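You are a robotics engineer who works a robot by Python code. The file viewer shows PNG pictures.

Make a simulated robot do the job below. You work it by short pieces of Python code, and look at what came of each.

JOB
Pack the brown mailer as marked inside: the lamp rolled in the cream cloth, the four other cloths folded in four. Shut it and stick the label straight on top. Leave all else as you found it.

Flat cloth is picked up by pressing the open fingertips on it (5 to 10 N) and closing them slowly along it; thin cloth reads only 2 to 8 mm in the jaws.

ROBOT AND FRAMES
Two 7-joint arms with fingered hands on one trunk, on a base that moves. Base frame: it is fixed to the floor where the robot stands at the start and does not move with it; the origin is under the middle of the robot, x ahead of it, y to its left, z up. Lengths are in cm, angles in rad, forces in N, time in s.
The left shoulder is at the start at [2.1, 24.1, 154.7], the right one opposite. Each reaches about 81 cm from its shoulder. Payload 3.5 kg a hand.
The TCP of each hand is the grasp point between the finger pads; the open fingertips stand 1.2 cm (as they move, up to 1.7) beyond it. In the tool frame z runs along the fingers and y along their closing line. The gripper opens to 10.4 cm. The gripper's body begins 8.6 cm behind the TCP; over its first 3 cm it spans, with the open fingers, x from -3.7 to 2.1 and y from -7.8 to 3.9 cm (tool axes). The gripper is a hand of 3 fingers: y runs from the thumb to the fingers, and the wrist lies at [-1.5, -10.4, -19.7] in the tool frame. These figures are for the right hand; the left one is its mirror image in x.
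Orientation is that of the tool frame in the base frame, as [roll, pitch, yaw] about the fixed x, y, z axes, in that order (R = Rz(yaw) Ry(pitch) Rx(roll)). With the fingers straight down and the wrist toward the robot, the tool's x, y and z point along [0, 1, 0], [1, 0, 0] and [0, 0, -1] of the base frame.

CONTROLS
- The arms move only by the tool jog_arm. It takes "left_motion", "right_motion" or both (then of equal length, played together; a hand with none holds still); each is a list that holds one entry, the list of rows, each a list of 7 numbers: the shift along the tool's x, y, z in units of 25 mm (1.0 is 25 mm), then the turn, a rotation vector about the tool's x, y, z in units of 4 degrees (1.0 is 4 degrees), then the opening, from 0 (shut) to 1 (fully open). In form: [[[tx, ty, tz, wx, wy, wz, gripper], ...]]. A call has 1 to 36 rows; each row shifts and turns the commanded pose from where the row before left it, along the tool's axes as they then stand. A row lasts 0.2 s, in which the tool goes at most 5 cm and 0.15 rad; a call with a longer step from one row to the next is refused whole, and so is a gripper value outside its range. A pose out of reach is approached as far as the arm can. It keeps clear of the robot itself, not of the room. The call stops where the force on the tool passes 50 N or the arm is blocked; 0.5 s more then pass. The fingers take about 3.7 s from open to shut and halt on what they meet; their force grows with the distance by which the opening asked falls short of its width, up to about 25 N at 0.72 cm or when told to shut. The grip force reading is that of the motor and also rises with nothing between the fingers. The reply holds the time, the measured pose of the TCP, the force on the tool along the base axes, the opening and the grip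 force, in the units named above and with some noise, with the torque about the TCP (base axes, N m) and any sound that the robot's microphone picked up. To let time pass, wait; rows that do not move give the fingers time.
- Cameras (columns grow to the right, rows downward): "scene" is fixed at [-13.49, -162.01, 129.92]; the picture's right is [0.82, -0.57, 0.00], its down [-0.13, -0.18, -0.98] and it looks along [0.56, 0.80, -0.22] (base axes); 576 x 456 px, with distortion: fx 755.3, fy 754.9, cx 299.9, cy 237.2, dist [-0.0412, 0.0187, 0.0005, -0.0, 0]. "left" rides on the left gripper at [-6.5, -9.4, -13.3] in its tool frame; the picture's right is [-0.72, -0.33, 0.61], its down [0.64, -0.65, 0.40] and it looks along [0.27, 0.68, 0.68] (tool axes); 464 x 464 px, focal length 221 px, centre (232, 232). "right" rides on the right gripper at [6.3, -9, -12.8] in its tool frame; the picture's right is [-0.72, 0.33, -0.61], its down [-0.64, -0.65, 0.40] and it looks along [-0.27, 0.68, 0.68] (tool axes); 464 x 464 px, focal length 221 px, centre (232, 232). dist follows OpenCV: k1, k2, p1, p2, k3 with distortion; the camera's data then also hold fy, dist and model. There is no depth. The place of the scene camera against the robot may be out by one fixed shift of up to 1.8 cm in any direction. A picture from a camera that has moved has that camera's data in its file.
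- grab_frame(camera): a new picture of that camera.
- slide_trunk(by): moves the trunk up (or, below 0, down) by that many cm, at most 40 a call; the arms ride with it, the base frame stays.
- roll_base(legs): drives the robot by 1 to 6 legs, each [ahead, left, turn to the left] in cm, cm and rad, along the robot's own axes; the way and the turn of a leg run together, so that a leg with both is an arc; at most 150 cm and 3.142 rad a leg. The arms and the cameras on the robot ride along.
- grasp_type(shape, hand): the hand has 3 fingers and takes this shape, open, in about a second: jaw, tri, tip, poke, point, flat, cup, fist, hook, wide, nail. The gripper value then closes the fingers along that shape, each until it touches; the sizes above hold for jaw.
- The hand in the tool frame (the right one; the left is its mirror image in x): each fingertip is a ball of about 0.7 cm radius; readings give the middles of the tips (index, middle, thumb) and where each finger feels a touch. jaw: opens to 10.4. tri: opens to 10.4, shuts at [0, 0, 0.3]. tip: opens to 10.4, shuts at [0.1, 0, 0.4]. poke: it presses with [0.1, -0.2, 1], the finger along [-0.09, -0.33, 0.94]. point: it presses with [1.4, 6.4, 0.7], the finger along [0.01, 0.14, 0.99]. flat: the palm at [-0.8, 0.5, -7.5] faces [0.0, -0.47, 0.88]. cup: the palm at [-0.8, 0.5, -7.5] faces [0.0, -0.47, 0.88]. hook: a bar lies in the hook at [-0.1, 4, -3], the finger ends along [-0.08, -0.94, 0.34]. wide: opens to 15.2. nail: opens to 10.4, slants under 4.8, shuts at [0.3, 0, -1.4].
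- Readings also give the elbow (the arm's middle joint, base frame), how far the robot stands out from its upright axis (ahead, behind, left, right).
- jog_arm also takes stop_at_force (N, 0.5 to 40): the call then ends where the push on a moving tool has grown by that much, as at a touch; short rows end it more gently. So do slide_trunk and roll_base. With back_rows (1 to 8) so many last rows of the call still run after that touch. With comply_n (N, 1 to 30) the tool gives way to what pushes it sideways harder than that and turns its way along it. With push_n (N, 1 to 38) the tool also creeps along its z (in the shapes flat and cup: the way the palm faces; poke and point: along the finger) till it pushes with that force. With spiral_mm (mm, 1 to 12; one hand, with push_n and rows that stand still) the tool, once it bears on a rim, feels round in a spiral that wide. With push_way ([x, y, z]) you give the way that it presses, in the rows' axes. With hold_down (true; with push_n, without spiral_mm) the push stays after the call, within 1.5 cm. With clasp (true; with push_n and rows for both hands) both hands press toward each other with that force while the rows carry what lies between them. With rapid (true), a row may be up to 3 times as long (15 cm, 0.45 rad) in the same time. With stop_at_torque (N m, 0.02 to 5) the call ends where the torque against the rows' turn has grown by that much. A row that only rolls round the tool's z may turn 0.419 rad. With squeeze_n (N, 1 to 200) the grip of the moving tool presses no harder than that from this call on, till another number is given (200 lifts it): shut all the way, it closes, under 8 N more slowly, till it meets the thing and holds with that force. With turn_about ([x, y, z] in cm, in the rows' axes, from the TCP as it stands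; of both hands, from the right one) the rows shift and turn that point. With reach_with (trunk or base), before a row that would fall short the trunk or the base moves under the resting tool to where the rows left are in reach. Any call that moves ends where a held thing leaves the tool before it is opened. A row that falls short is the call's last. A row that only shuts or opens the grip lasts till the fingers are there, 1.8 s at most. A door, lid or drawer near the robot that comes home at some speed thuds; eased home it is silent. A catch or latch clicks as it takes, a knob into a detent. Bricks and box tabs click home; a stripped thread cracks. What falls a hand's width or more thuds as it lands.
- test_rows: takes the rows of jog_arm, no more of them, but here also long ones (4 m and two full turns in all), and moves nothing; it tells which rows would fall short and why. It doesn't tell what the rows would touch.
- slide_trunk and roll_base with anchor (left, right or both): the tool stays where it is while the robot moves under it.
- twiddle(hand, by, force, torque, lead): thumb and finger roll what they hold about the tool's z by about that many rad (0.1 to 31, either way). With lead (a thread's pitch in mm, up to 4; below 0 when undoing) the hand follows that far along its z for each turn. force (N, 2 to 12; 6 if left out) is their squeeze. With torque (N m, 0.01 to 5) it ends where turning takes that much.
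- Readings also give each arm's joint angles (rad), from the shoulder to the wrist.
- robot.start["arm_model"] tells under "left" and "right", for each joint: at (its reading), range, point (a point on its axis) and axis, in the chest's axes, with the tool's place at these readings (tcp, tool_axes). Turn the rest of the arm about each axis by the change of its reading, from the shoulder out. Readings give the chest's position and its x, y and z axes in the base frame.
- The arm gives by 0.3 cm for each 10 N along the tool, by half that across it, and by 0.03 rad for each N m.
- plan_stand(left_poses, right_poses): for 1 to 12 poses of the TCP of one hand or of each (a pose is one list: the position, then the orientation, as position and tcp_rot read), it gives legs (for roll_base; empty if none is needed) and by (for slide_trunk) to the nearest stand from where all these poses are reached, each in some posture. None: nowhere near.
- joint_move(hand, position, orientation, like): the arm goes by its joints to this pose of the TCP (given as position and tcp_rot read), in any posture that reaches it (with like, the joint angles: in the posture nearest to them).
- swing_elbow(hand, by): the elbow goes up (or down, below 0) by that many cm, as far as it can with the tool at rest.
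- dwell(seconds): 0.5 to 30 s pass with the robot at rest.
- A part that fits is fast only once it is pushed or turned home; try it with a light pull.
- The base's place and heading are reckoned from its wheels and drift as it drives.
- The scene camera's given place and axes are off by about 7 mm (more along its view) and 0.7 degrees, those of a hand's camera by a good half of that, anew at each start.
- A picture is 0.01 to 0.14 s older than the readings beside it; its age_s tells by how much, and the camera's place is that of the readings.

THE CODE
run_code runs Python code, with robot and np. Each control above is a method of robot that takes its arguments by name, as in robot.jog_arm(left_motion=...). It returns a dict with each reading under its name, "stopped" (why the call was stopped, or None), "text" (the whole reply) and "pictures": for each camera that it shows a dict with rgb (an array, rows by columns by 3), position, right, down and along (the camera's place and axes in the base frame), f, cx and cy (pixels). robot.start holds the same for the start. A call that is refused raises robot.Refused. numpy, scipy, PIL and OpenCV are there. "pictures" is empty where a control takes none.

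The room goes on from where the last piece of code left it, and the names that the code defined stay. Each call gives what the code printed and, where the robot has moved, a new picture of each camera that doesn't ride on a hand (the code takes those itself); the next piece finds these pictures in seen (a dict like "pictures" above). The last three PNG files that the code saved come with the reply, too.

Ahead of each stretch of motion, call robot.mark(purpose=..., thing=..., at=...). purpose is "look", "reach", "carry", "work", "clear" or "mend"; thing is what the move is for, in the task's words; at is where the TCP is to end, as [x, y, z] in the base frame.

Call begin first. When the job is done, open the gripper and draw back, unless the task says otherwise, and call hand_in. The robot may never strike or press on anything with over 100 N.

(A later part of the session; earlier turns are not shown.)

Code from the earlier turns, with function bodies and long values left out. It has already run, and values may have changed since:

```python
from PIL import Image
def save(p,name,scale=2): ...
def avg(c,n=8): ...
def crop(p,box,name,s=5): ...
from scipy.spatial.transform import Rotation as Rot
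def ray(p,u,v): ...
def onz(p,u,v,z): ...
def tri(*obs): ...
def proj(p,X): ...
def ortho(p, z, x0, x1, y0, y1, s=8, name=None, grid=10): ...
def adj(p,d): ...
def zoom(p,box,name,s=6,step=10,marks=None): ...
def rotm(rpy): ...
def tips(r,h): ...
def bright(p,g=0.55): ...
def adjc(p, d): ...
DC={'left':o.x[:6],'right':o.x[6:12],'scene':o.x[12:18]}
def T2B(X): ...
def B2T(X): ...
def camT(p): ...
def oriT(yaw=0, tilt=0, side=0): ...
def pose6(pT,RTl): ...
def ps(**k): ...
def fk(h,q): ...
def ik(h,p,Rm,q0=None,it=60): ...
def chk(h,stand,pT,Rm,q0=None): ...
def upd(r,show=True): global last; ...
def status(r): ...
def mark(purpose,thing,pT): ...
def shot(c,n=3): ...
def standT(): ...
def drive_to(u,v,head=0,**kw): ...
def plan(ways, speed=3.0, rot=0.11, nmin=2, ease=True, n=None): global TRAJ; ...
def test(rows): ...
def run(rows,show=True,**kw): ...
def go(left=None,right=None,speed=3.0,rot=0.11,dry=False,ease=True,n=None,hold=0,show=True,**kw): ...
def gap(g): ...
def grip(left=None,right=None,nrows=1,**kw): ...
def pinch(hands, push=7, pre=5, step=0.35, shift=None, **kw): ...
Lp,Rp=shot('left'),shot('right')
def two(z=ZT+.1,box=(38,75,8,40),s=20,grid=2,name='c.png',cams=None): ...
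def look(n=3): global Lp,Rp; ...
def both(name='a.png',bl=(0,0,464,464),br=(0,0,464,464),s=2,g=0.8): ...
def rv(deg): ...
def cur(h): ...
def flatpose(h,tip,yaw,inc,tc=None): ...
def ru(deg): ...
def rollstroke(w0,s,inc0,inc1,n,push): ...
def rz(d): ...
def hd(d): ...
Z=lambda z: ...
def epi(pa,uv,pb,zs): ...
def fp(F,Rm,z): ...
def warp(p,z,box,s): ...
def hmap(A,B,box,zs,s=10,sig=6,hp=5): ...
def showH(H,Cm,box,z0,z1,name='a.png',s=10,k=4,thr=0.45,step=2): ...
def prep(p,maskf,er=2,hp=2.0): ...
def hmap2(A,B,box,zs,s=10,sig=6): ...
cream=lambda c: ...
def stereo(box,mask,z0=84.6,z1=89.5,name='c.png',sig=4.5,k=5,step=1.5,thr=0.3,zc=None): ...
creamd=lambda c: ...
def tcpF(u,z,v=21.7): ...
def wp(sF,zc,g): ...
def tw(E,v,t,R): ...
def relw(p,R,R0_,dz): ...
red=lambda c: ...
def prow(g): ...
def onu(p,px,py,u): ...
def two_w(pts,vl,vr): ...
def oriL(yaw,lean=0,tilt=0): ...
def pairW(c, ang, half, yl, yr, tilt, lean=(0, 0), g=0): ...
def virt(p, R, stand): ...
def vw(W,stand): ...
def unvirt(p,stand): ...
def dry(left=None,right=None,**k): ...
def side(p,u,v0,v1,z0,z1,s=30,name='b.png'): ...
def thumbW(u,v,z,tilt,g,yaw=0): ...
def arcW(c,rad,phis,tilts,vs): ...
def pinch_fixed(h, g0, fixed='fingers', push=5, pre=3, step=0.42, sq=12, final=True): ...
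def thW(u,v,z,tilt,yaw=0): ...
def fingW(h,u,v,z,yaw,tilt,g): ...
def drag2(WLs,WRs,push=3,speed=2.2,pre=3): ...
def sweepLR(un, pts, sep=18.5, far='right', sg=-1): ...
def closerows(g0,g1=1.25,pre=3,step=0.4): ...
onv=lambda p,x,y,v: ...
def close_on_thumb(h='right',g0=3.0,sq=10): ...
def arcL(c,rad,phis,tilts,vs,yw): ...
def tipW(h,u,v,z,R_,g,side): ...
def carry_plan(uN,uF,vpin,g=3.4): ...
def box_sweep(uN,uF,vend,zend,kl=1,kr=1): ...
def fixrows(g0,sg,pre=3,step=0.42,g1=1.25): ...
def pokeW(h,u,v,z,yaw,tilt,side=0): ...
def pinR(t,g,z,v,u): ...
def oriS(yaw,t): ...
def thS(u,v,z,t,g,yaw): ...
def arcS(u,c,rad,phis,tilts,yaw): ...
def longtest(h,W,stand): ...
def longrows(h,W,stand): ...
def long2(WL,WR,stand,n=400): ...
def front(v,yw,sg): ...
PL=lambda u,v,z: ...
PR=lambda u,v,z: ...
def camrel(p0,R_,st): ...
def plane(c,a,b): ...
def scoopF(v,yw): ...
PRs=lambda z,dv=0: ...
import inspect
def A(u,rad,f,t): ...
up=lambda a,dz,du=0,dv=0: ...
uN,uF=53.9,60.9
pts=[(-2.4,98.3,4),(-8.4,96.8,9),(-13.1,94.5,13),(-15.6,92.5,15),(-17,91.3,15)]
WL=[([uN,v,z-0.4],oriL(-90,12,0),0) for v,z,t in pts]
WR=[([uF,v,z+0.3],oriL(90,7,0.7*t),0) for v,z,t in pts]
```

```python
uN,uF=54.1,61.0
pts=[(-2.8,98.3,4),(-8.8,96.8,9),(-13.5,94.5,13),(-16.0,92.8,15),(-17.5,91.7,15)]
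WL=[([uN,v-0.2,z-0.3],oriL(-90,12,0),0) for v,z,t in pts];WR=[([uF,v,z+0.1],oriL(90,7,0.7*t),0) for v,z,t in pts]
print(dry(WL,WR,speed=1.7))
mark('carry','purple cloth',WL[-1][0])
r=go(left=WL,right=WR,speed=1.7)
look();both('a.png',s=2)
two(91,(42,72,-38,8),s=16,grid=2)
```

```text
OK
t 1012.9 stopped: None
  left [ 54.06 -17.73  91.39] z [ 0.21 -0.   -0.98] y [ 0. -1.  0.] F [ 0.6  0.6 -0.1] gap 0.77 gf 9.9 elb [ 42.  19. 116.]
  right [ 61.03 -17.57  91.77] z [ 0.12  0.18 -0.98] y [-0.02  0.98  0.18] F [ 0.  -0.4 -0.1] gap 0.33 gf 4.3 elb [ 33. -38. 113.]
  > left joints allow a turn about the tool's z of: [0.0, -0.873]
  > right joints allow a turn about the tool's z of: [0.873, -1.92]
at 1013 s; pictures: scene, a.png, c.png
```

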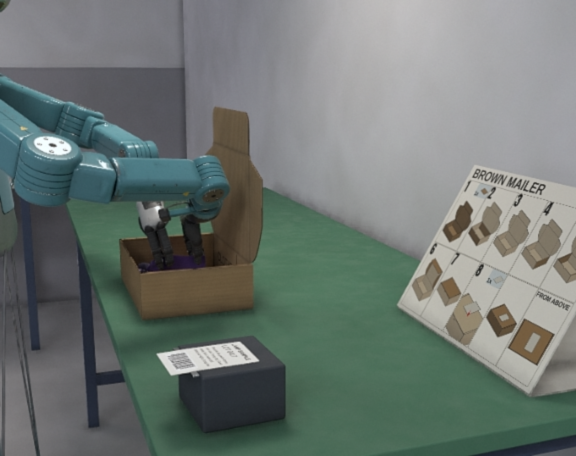

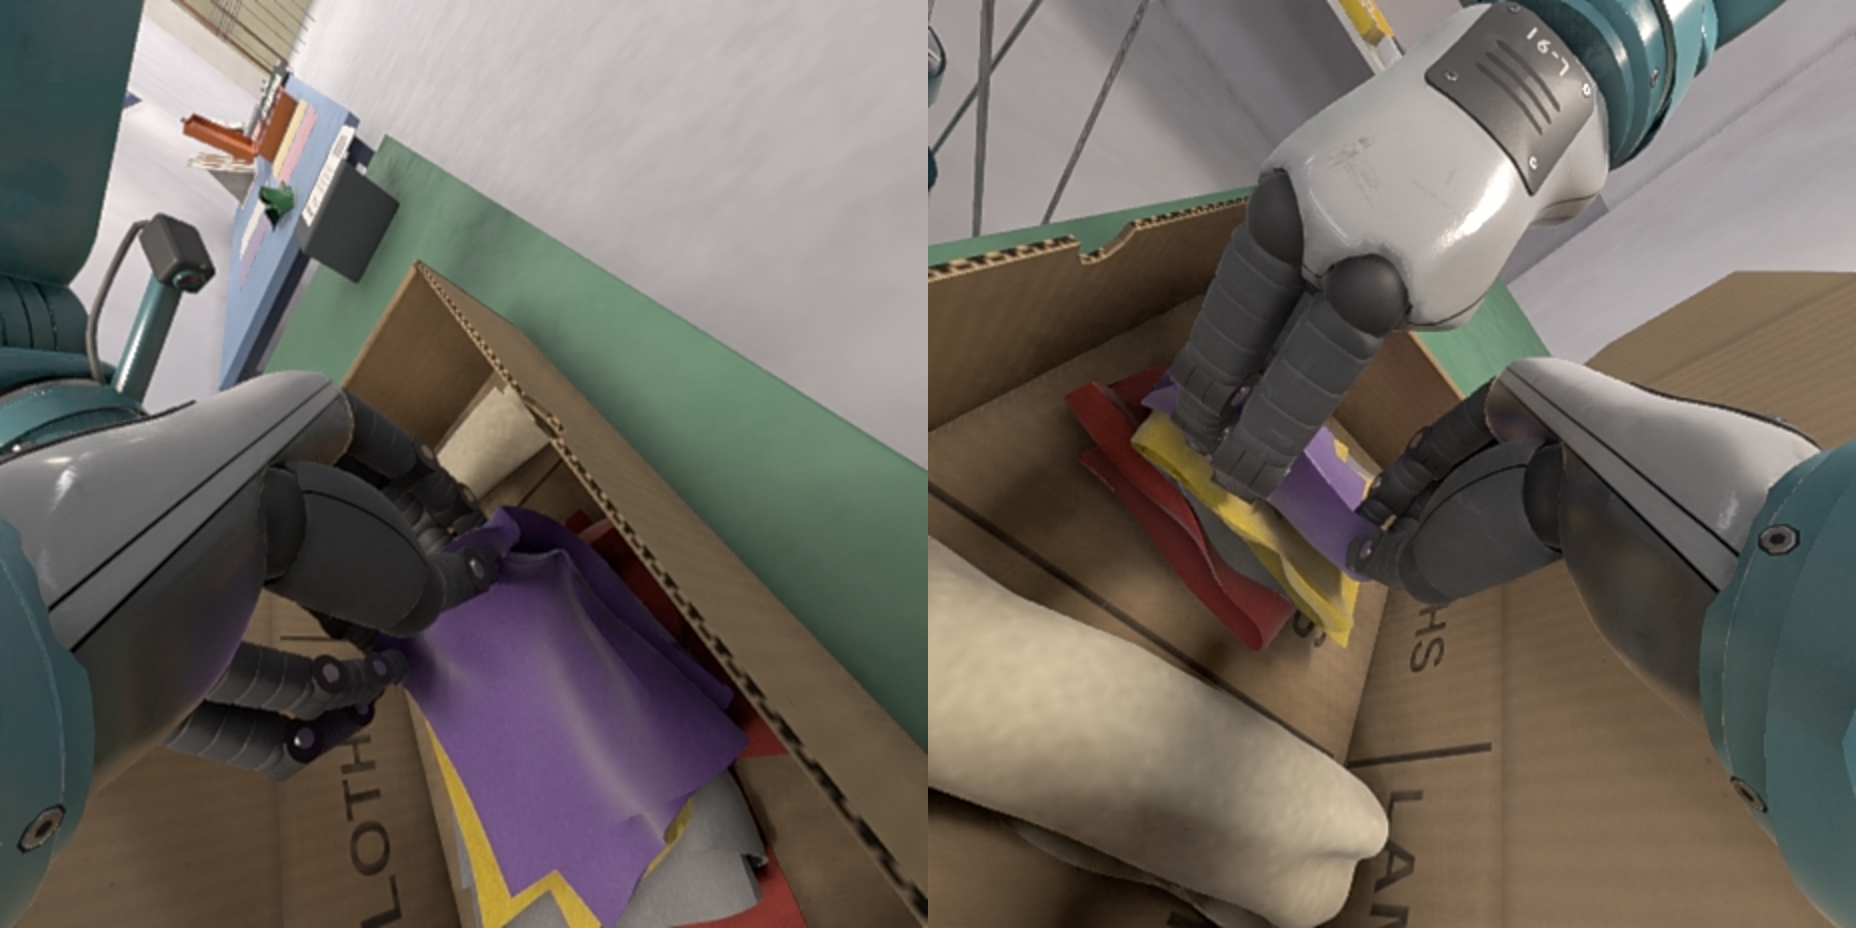

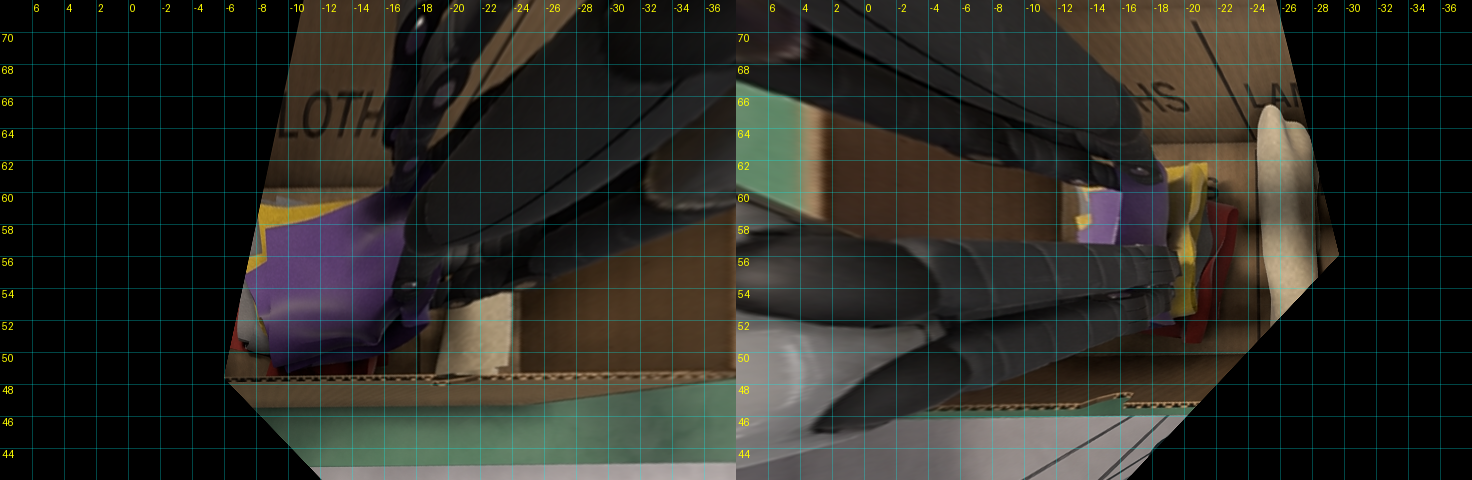

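```python
mark('clear','purple cloth',[54,-17,99])
RLx=oriL(-90,12,0);RRx=oriL(90,7,10.5)
r=go(left=[([54.1,-18.1,91.45],RLx,gap(1.8)),([54.1,-18.5,91.6],RLx,gap(2.8))],right=[([61,-18.0,91.85],RRx,gap(1.7)),([61,-18.5,92.0],RRx,gap(2.7))],n=7,ease=False,hold=1,show=False)
WL=[([54.1,-19.4,92.8],RLx,gap(2.8)),([53.8,-18,96],RLx,gap(2.8)),([52.5,-12,100.5],oriL(-85,12,0),gap(2.8))]
WR=[([61,-19.5,93.2],oriL(90,7,9),gap(2.7)),([60.7,-20.5,96.5],oriL(88,7,7),gap(2.7)),([59,-23,101],oriL(80,7,3),gap(2.7))]
print(dry(WL,WR,speed=2))
r=go(left=WL,right=WR,speed=2)
look();both('a.png',s=2)
two(90.5,(42,72,-38,8),s=16,grid=2)
```

```text
left hand would fall short: row 1, 2 (row 1: joint 2 at its end (1 is at the shoulder); short by 0.5 cm and 0.0 rad; another posture of the arm reaches the last pose; with reach_with the robot looks for a place from which the rows are in reach)
left 
t 1015.5 stopped: None
  left [ 54.06 -18.72  91.72] z [ 0.21 -0.   -0.98] y [ 0. -1.  0.] F [ 0.4  0.4 -0.4] gap 2.76 gf 0.1 elb [ 41.  17. 116.]
  right [ 60.98 -18.95  92.51] z [ 0.12  0.18 -0.98] y [-0.02  0.98  0.18] F [ 0.3 -0.6 -0.9] gap 2.64 gf 0.0 elb [ 33. -38. 113.]
  > left hand out of reach, approached as far as the arm can: row 1 (row 1: joint 2 at its end (1 is at the shoulder); short by 0.5 cm and 0.0 rad)
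  > left joints allow a turn about the tool's z of: [0.0, -0.698]
  > right joints allow a turn about the tool's z of: [0.873, -1.92]
at 1015 s; pictures: scene, a.png, c.png
```

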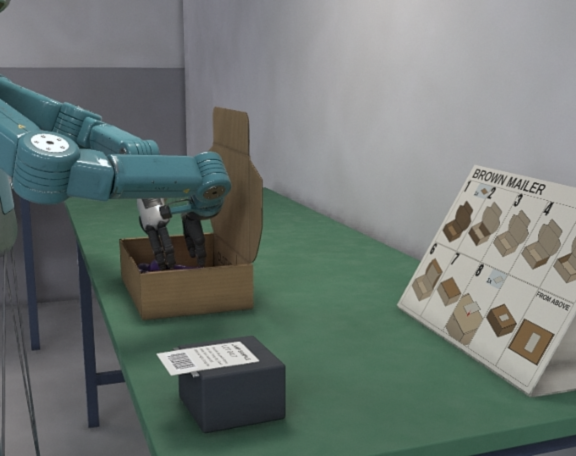

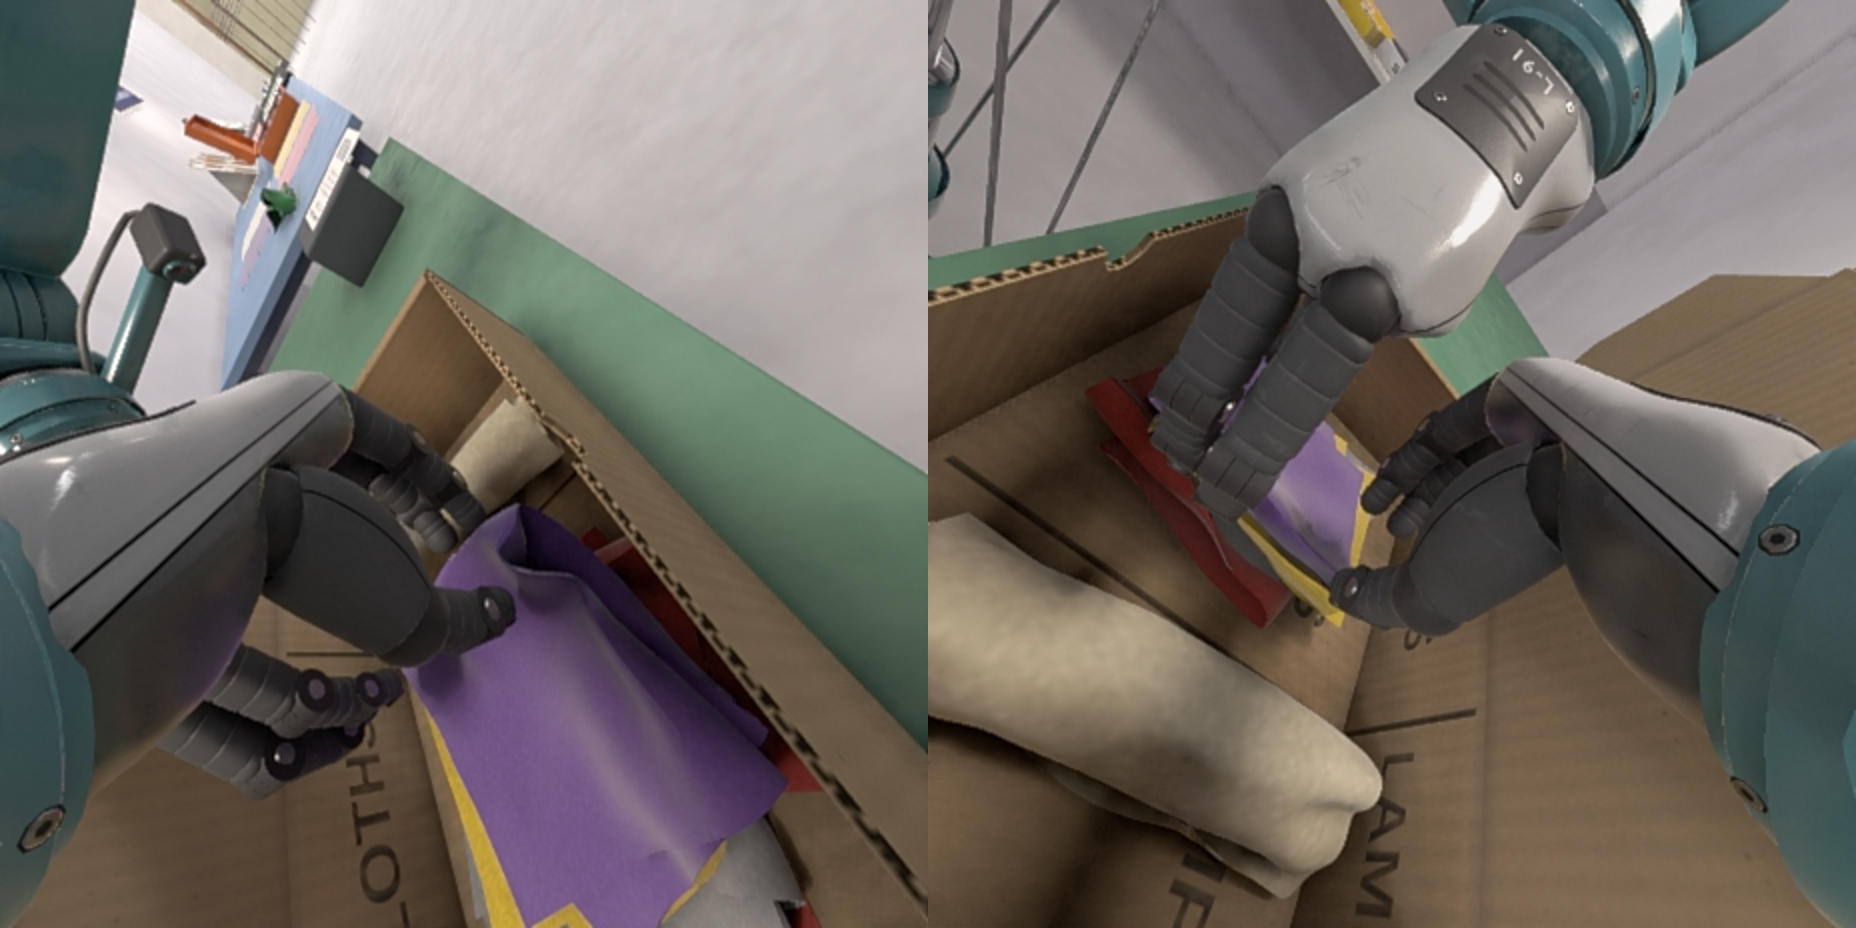

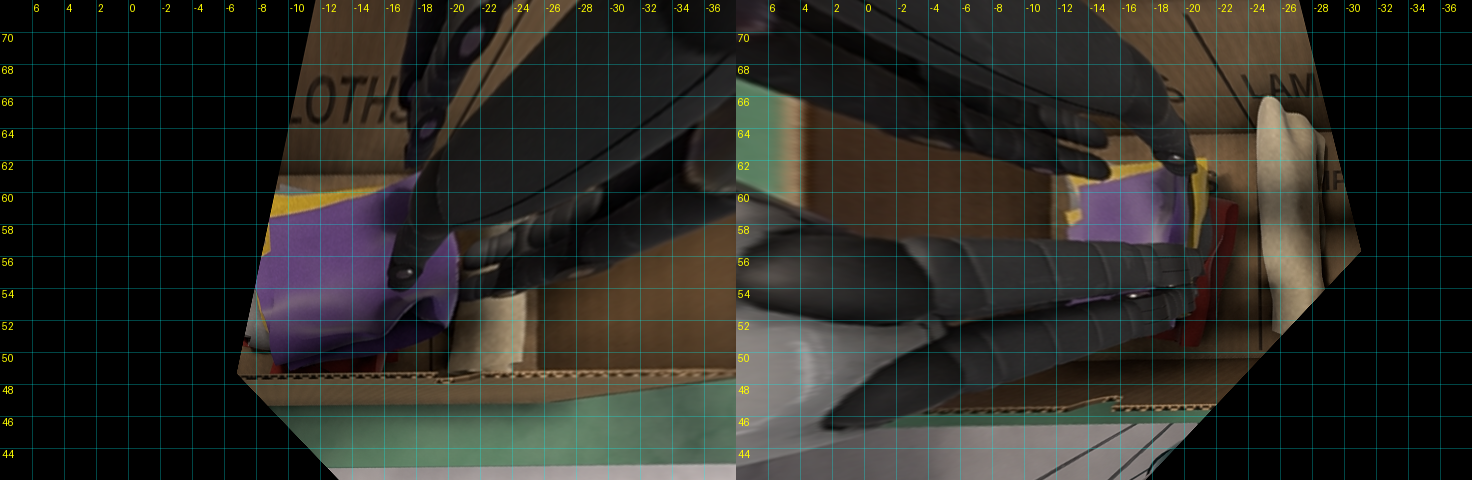

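```python
WL=[([54.1,-18.4,93.6],RLx,gap(2.8)),([53.5,-15.5,97.5],RLx,gap(2.8)),([52,-7,102],oriL(-70,10,5),gap(2.8))]
WR=[([61,-19.3,94.4],oriL(90,7,9),gap(2.7)),([60.2,-20.5,98],oriL(86,7,7),gap(2.7)),([55,-26,103],oriL(65,7,5),gap(2.7))]
print(dry(WL,WR,speed=2.5))
```

```text
OK
at 1015 s; pictures: scene
```

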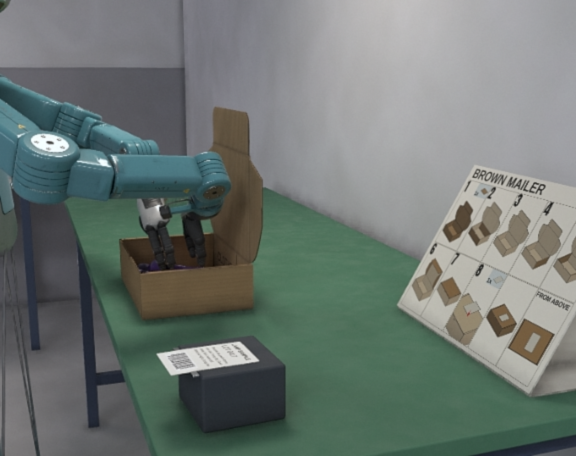

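```python
S=avg('scene',8)
zoom(S,(392,160,576,400),'a.png',s=5,step=0)
zoom(S,(110,95,280,325),'b.png',s=5,step=10)
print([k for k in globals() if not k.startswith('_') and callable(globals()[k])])
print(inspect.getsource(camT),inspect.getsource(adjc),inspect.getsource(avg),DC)
```

```text
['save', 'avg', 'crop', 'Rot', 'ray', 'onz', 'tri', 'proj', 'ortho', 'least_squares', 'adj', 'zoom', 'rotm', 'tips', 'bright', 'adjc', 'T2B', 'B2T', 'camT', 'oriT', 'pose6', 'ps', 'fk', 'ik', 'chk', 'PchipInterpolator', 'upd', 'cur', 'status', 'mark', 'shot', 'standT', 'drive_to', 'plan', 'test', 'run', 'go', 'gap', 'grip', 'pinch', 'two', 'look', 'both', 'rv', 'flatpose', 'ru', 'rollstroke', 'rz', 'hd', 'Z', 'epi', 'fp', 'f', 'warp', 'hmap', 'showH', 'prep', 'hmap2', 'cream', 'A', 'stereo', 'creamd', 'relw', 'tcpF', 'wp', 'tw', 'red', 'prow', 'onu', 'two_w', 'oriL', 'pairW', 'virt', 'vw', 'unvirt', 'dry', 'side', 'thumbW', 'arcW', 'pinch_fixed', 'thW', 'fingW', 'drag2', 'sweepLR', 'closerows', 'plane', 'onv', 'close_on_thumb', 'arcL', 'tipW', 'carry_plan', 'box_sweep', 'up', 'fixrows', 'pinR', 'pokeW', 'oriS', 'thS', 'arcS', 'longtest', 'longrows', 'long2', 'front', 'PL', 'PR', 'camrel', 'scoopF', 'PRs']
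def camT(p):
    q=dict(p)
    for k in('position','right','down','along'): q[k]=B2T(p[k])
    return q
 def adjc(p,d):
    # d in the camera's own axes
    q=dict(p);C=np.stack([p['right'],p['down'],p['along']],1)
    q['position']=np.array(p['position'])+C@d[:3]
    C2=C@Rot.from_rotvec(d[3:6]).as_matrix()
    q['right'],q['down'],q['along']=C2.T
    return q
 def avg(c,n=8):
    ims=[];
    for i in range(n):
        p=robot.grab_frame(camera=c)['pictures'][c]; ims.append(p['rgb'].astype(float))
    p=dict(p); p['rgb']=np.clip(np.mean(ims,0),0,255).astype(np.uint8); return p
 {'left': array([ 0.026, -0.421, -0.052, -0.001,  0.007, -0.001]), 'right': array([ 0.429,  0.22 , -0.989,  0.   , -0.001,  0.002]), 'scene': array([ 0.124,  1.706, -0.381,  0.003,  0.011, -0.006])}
at 1015 s; pictures: a.png, b.png
```

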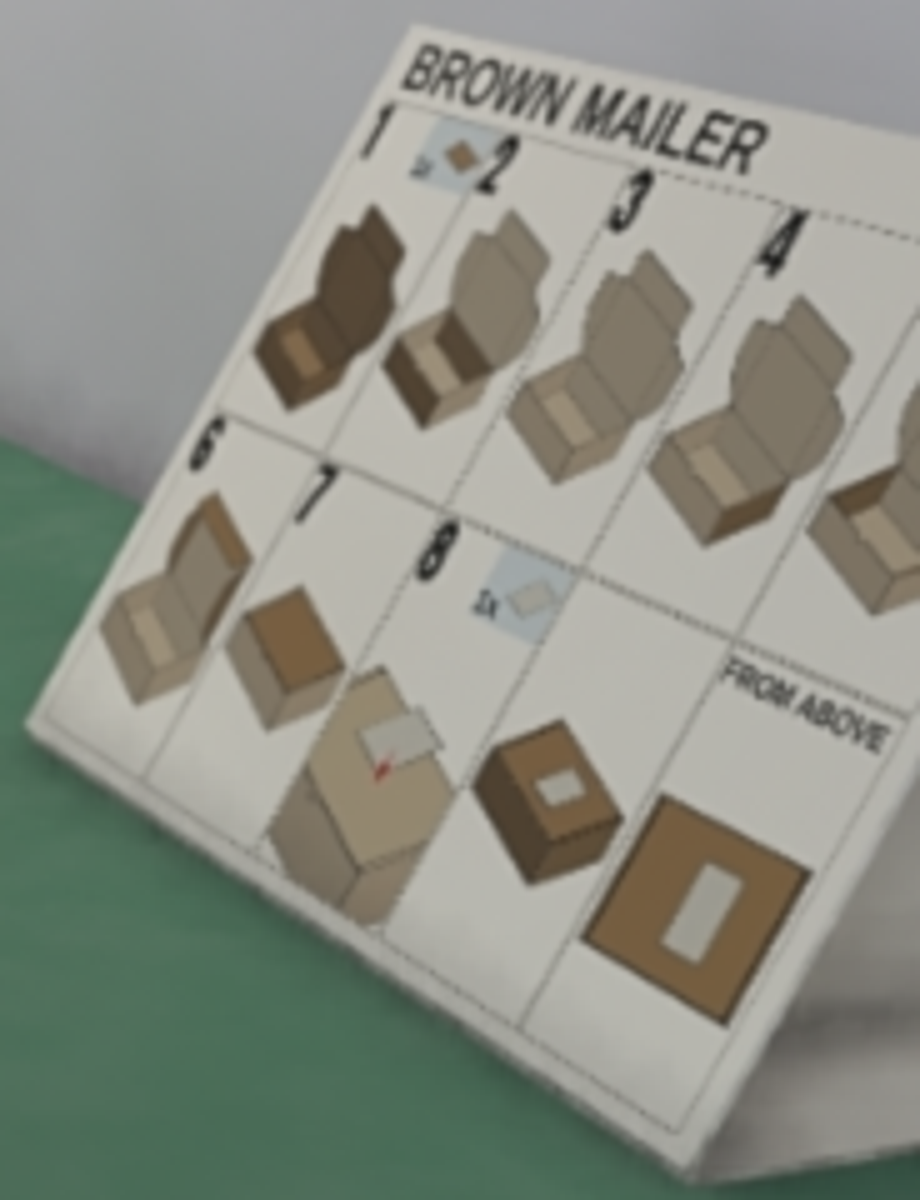

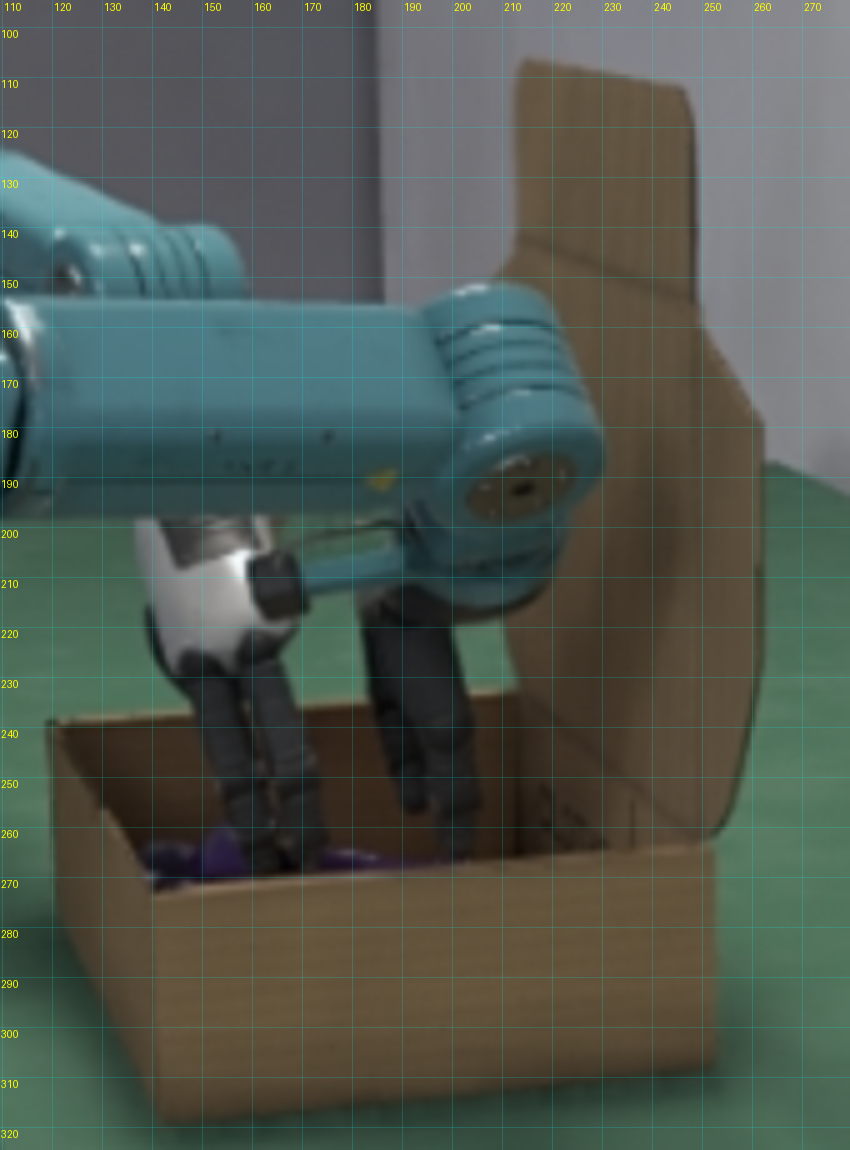

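```python
def oriH(h,head,pitch=0,roll=0):
    # cup-holding pose: z horizontal with heading (inward +), pitched down; fingers outside, thumb inside
    sg=1 if h=='right' else -1
    z=np.array([1,0,0.]);y=np.array([0,-sg,0.]);R0=np.stack([np.cross(y,z),y,z],1)
    return Rot.from_euler('y',pitch,degrees=True).as_matrix()@Rot.from_euler('z',sg*head,degrees=True).as_matrix()@Rot.from_euler('x',sg*roll,degrees=True).as_matrix()@R0
vm=-18.1
def sym(u,w,z,head,pitch,g): return ([u,vm+w,z],oriH('left',head,pitch),gap(g)),([u,vm-w,z],oriH('right',head,pitch),gap(g))
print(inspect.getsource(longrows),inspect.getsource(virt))
for pitch in (10,25):
  Ws=[sym(57,20,104,40,pitch,3),sym(66,25,104,60,pitch,3),sym(67.8,19,104,60,pitch,3),sym(64.3,17.5,104,25,pitch,3),sym(61.5,10.6,104,25,pitch,4),sym(53,11.5,99,25,pitch-10,4)]
  for st in (12,6,0,-6):
    print(pitch,st,'L',longtest('left',[w[0] for w in Ws],(st,vm,0))[:200],'| R',longtest('right',[w[1] for w in Ws],(st,vm,0))[:200])
```

```text
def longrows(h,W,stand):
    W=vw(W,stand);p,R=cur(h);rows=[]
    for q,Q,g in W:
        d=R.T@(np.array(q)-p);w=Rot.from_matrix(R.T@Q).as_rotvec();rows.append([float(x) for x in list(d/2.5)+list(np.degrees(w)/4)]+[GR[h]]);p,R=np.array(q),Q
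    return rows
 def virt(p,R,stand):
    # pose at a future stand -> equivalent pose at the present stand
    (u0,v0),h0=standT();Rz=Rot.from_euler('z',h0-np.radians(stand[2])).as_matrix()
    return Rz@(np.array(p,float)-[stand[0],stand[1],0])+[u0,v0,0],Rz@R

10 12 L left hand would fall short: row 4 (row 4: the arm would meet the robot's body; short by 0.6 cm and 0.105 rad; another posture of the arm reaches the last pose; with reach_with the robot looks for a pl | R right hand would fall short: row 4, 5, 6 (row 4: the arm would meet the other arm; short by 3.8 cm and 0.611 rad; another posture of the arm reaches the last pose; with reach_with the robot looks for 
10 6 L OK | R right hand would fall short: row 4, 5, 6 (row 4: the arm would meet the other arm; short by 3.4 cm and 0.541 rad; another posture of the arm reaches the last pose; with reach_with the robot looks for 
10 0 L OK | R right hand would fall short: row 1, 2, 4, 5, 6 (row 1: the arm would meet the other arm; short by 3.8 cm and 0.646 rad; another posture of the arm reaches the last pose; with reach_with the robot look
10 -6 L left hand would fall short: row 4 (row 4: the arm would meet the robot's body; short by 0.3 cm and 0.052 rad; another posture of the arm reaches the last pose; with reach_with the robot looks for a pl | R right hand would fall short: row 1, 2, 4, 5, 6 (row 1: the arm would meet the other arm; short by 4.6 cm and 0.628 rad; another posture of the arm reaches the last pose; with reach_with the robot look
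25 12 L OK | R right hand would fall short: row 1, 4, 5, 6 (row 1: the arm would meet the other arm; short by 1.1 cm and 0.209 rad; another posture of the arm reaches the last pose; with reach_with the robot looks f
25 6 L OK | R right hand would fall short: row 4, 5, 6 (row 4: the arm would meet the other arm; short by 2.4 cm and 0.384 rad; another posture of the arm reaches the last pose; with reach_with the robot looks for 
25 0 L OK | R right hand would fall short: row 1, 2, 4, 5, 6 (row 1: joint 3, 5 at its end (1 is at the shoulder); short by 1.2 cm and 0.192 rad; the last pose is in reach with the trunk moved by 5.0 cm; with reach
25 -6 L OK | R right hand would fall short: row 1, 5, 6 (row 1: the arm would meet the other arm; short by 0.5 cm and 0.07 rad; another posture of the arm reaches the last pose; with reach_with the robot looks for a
at 1015 s; pictures: scene
```

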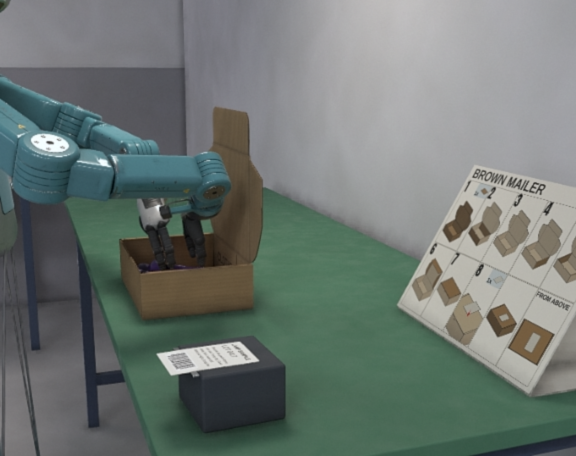

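```python
for pitch in (10,25):
  Ws=[sym(57,20,104,40,pitch,3),sym(66,25,104,60,pitch,3),sym(67.8,19,104,60,pitch,3),sym(64.3,17.5,104,25,pitch,3),sym(61.5,10.6,104,25,pitch,4),sym(53,11.5,99,25,pitch-10,4)]
  for st in (12,6,0,-6):
    print(pitch,st,long2([w[0] for w in Ws],[w[1] for w in Ws],(st,vm,0),500))
```

```text
10 12 left hand would fall short: row 4 (row 4: the arm would meet the robot's body; short by 0.6 cm and 0.105 rad; another posture of the arm reaches the last pose; with reach_with the robot looks for a place from which the rows are in reach)
left 
10 6 OK
10 0 OK
10 -6 left hand would fall short: row 4 (row 4: the arm would meet the robot's body; short by 0.3 cm and 0.052 rad; another posture of the arm reaches the last pose; with reach_with the robot looks for a place from which the rows are in reach)
left 
25 12 OK
25 6 OK
25 0 OK
25 -6 OK
at 1015 s; pictures: scene
```

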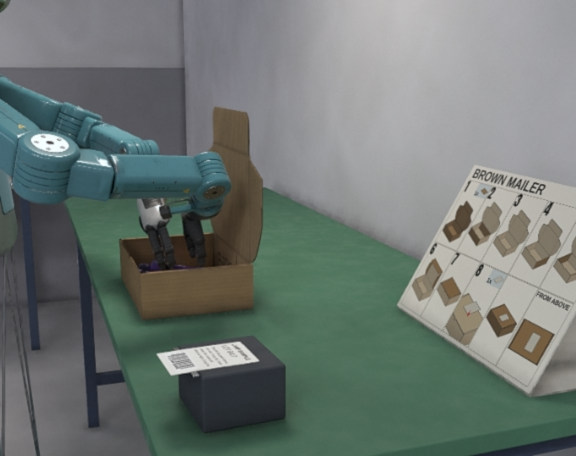

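```python
WL=[([54.1,-18.4,93.6],RLx,gap(2.8)),([53.5,-15.5,97.5],oriL(-86,12,0),gap(2.8)),([52,-5,103],oriL(-35,10,8),gap(3))]
WR=[([61,-19.3,94.4],oriL(90,7,9),gap(2.7)),([60,-21,98.3],oriL(82,7,7),gap(2.7)),([52,-31,103],oriL(35,10,8),gap(3))]
print(dry(WL,WR,speed=2.8))
print(long2([WL[-1]],[WR[-1]],(5,vm,0)))
```

```text
OK
OK
at 1015 s; pictures: scene
```

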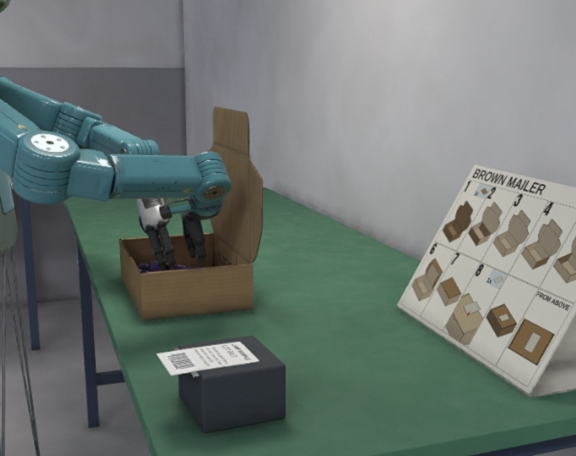

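```python
mark('clear','purple cloth',WL[-1][0])
r=go(left=WL,right=WR,speed=2.8)
if not r['stopped']:
    mark('reach','brown mailer lid',WL[-1][0])
    r=drive_to(5,vm,0,anchor='both')
look();both('a.png',s=2)
two(90.5,(42,72,-38,8),s=18,grid=2)
```

```text
t 1018.6 stopped: None
  left [ 52.02  -4.98 103.14] z [ 0.29 -0.08 -0.96] y [ 0.78 -0.57  0.28] F [ 0.4  0.3 -0.3] gap 3.06 gf 0.1 elb [ 45.  31. 114.]
  right [ 52.   -30.97 103.02] z [ 0.29  0.07 -0.96] y [0.77 0.57 0.28] F [ 0.9 -0.3 -0.5] gap 2.92 gf 0.1 elb [ 15. -46. 131.]
  > left joints allow a turn about the tool's z of: [2.793, -0.698]
  > right joints allow a turn about the tool's z of: [0.0, -3.142]
t 1020.0 stopped: None
  left [ 52.07  -4.86 103.09] z [ 0.29 -0.08 -0.96] y [ 0.77 -0.57  0.28] F [ 0.7  0.3 -0.1] gap 3.06 gf 0.1 elb [ 44.  31. 114.]
  right [ 52.04 -30.78 103.01] z [ 0.28  0.08 -0.96] y [0.77 0.57 0.28] F [ 0.2 -0.4 -0.6] gap 2.92 gf 0.1 elb [ 16. -49. 132.]
  > cut short: leg 1
stand (array([10.901,  4.898]), np.float64(0.0035642381551184155)) [14.75, 1.25, 126.5]
at 1020 s; pictures: scene, a.png, c.png
```

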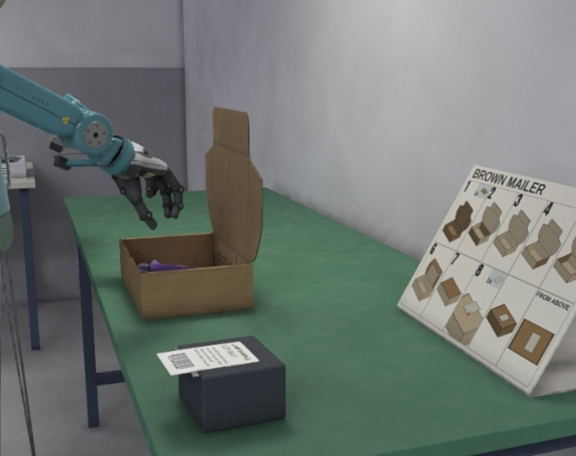

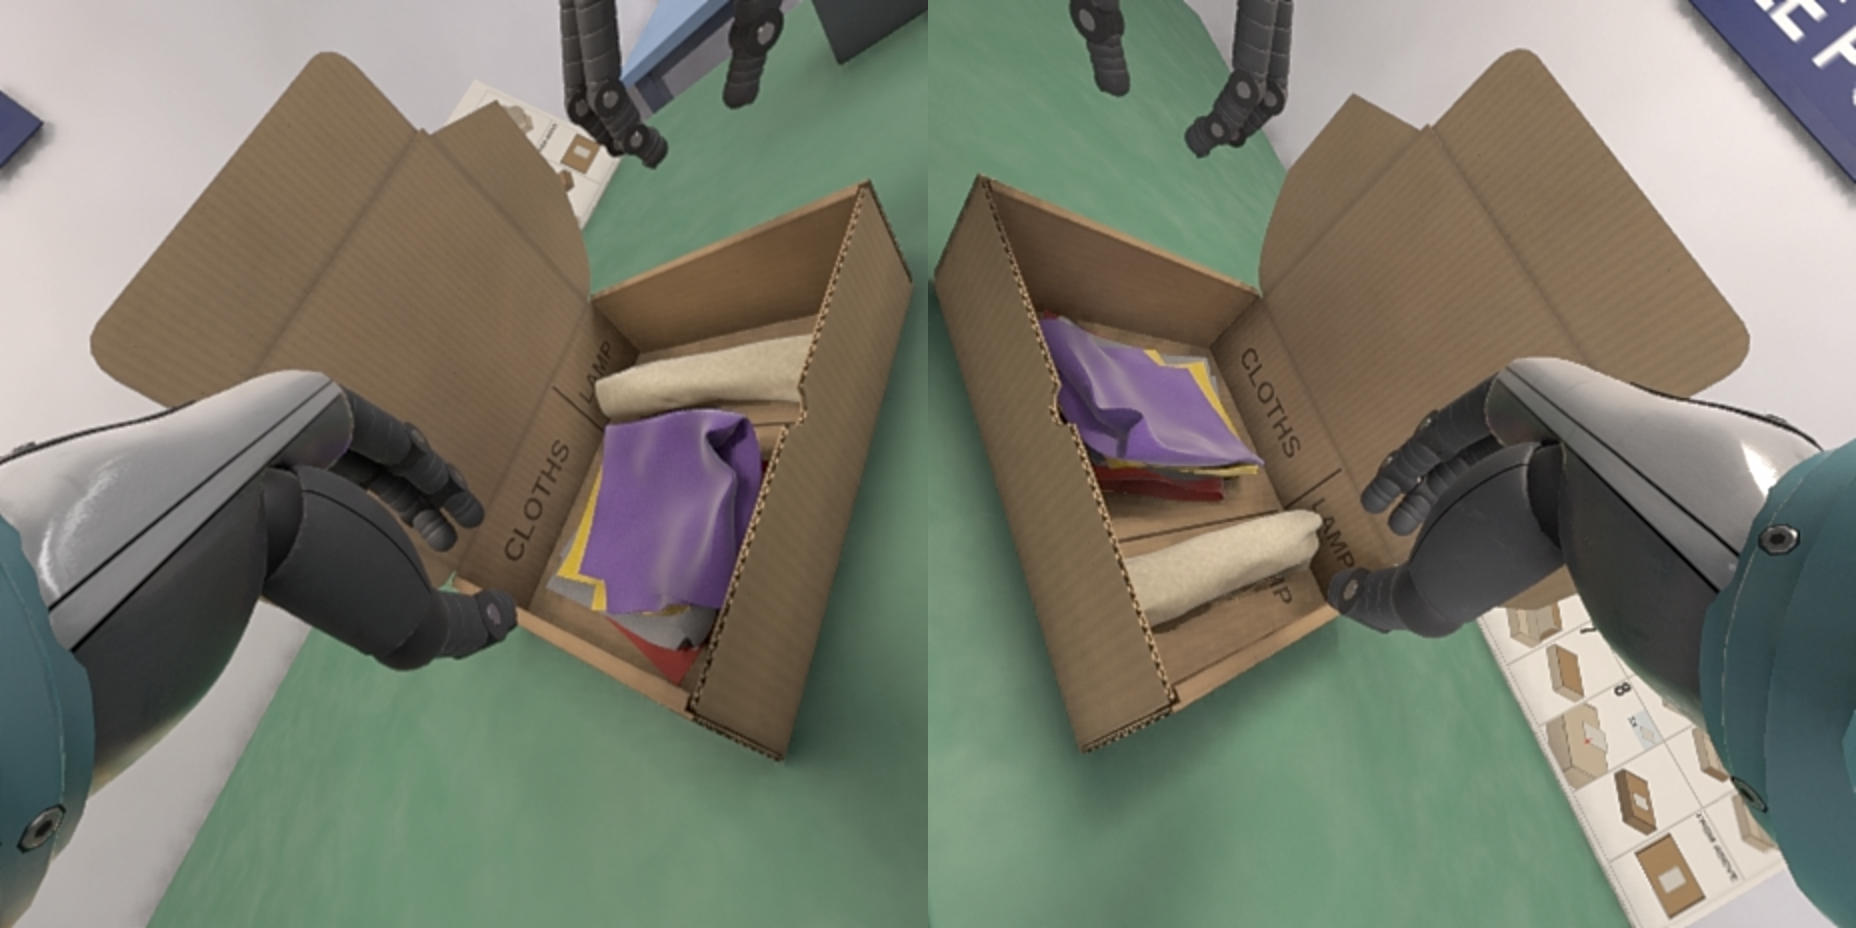

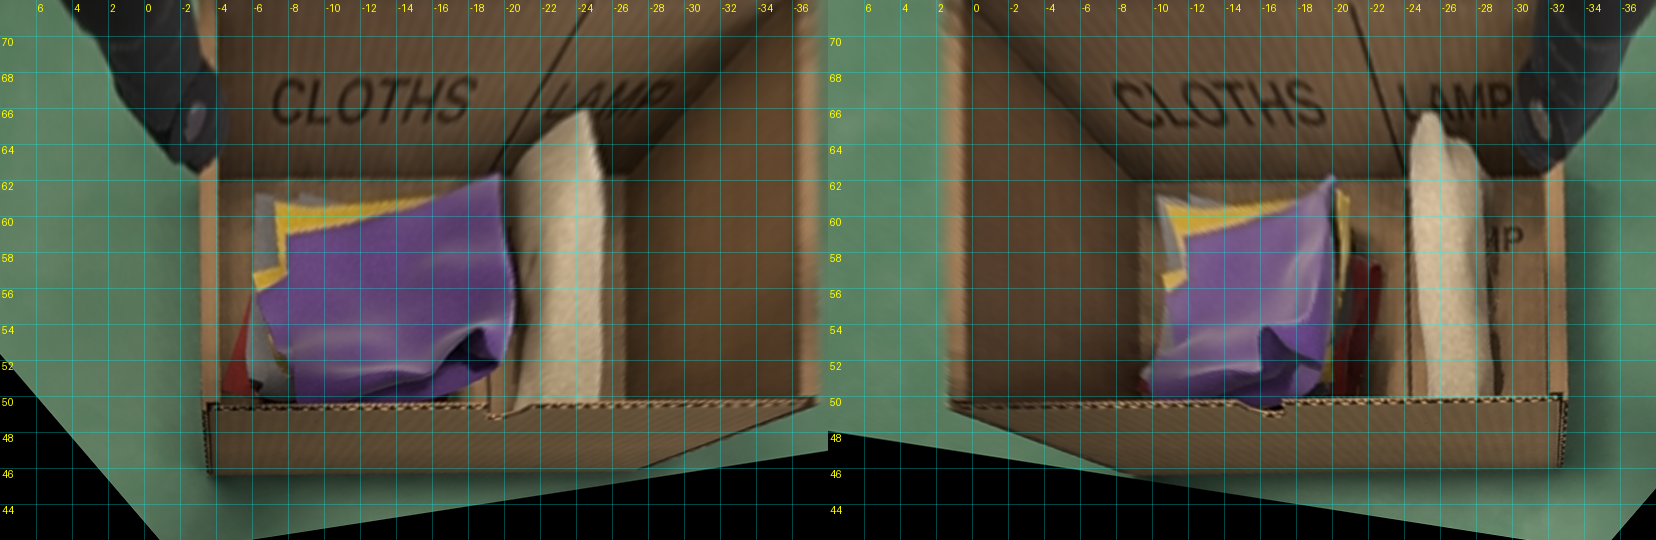

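```python
look(6)
side(bright(Lp,0.8),68.0,-43,7,90,124,s=18,name='a.png');side(bright(Rp,0.8),68.0,-43,7,90,124,s=18,name='b.png')
A_=Image.open('a.png');B_=Image.open('b.png');W=Image.new('RGB',(A_.width*2,A_.height));W.paste(A_,(0,0));W.paste(B_,(A_.width,0));W.save('a.png')
two(93.2,(44,72,-36,0),s=24,grid=2,name='b.png')
print(Lp['position'],Rp['position'])
S=shot('scene',6);zoom(S,(110,95,280,325),'c.png',s=4,step=10)
```

```text
[ 37.191  -4.139 112.694] [ 37.141 -32.254 112.76 ]
at 1020 s; pictures: a.png, b.png, c.png
```

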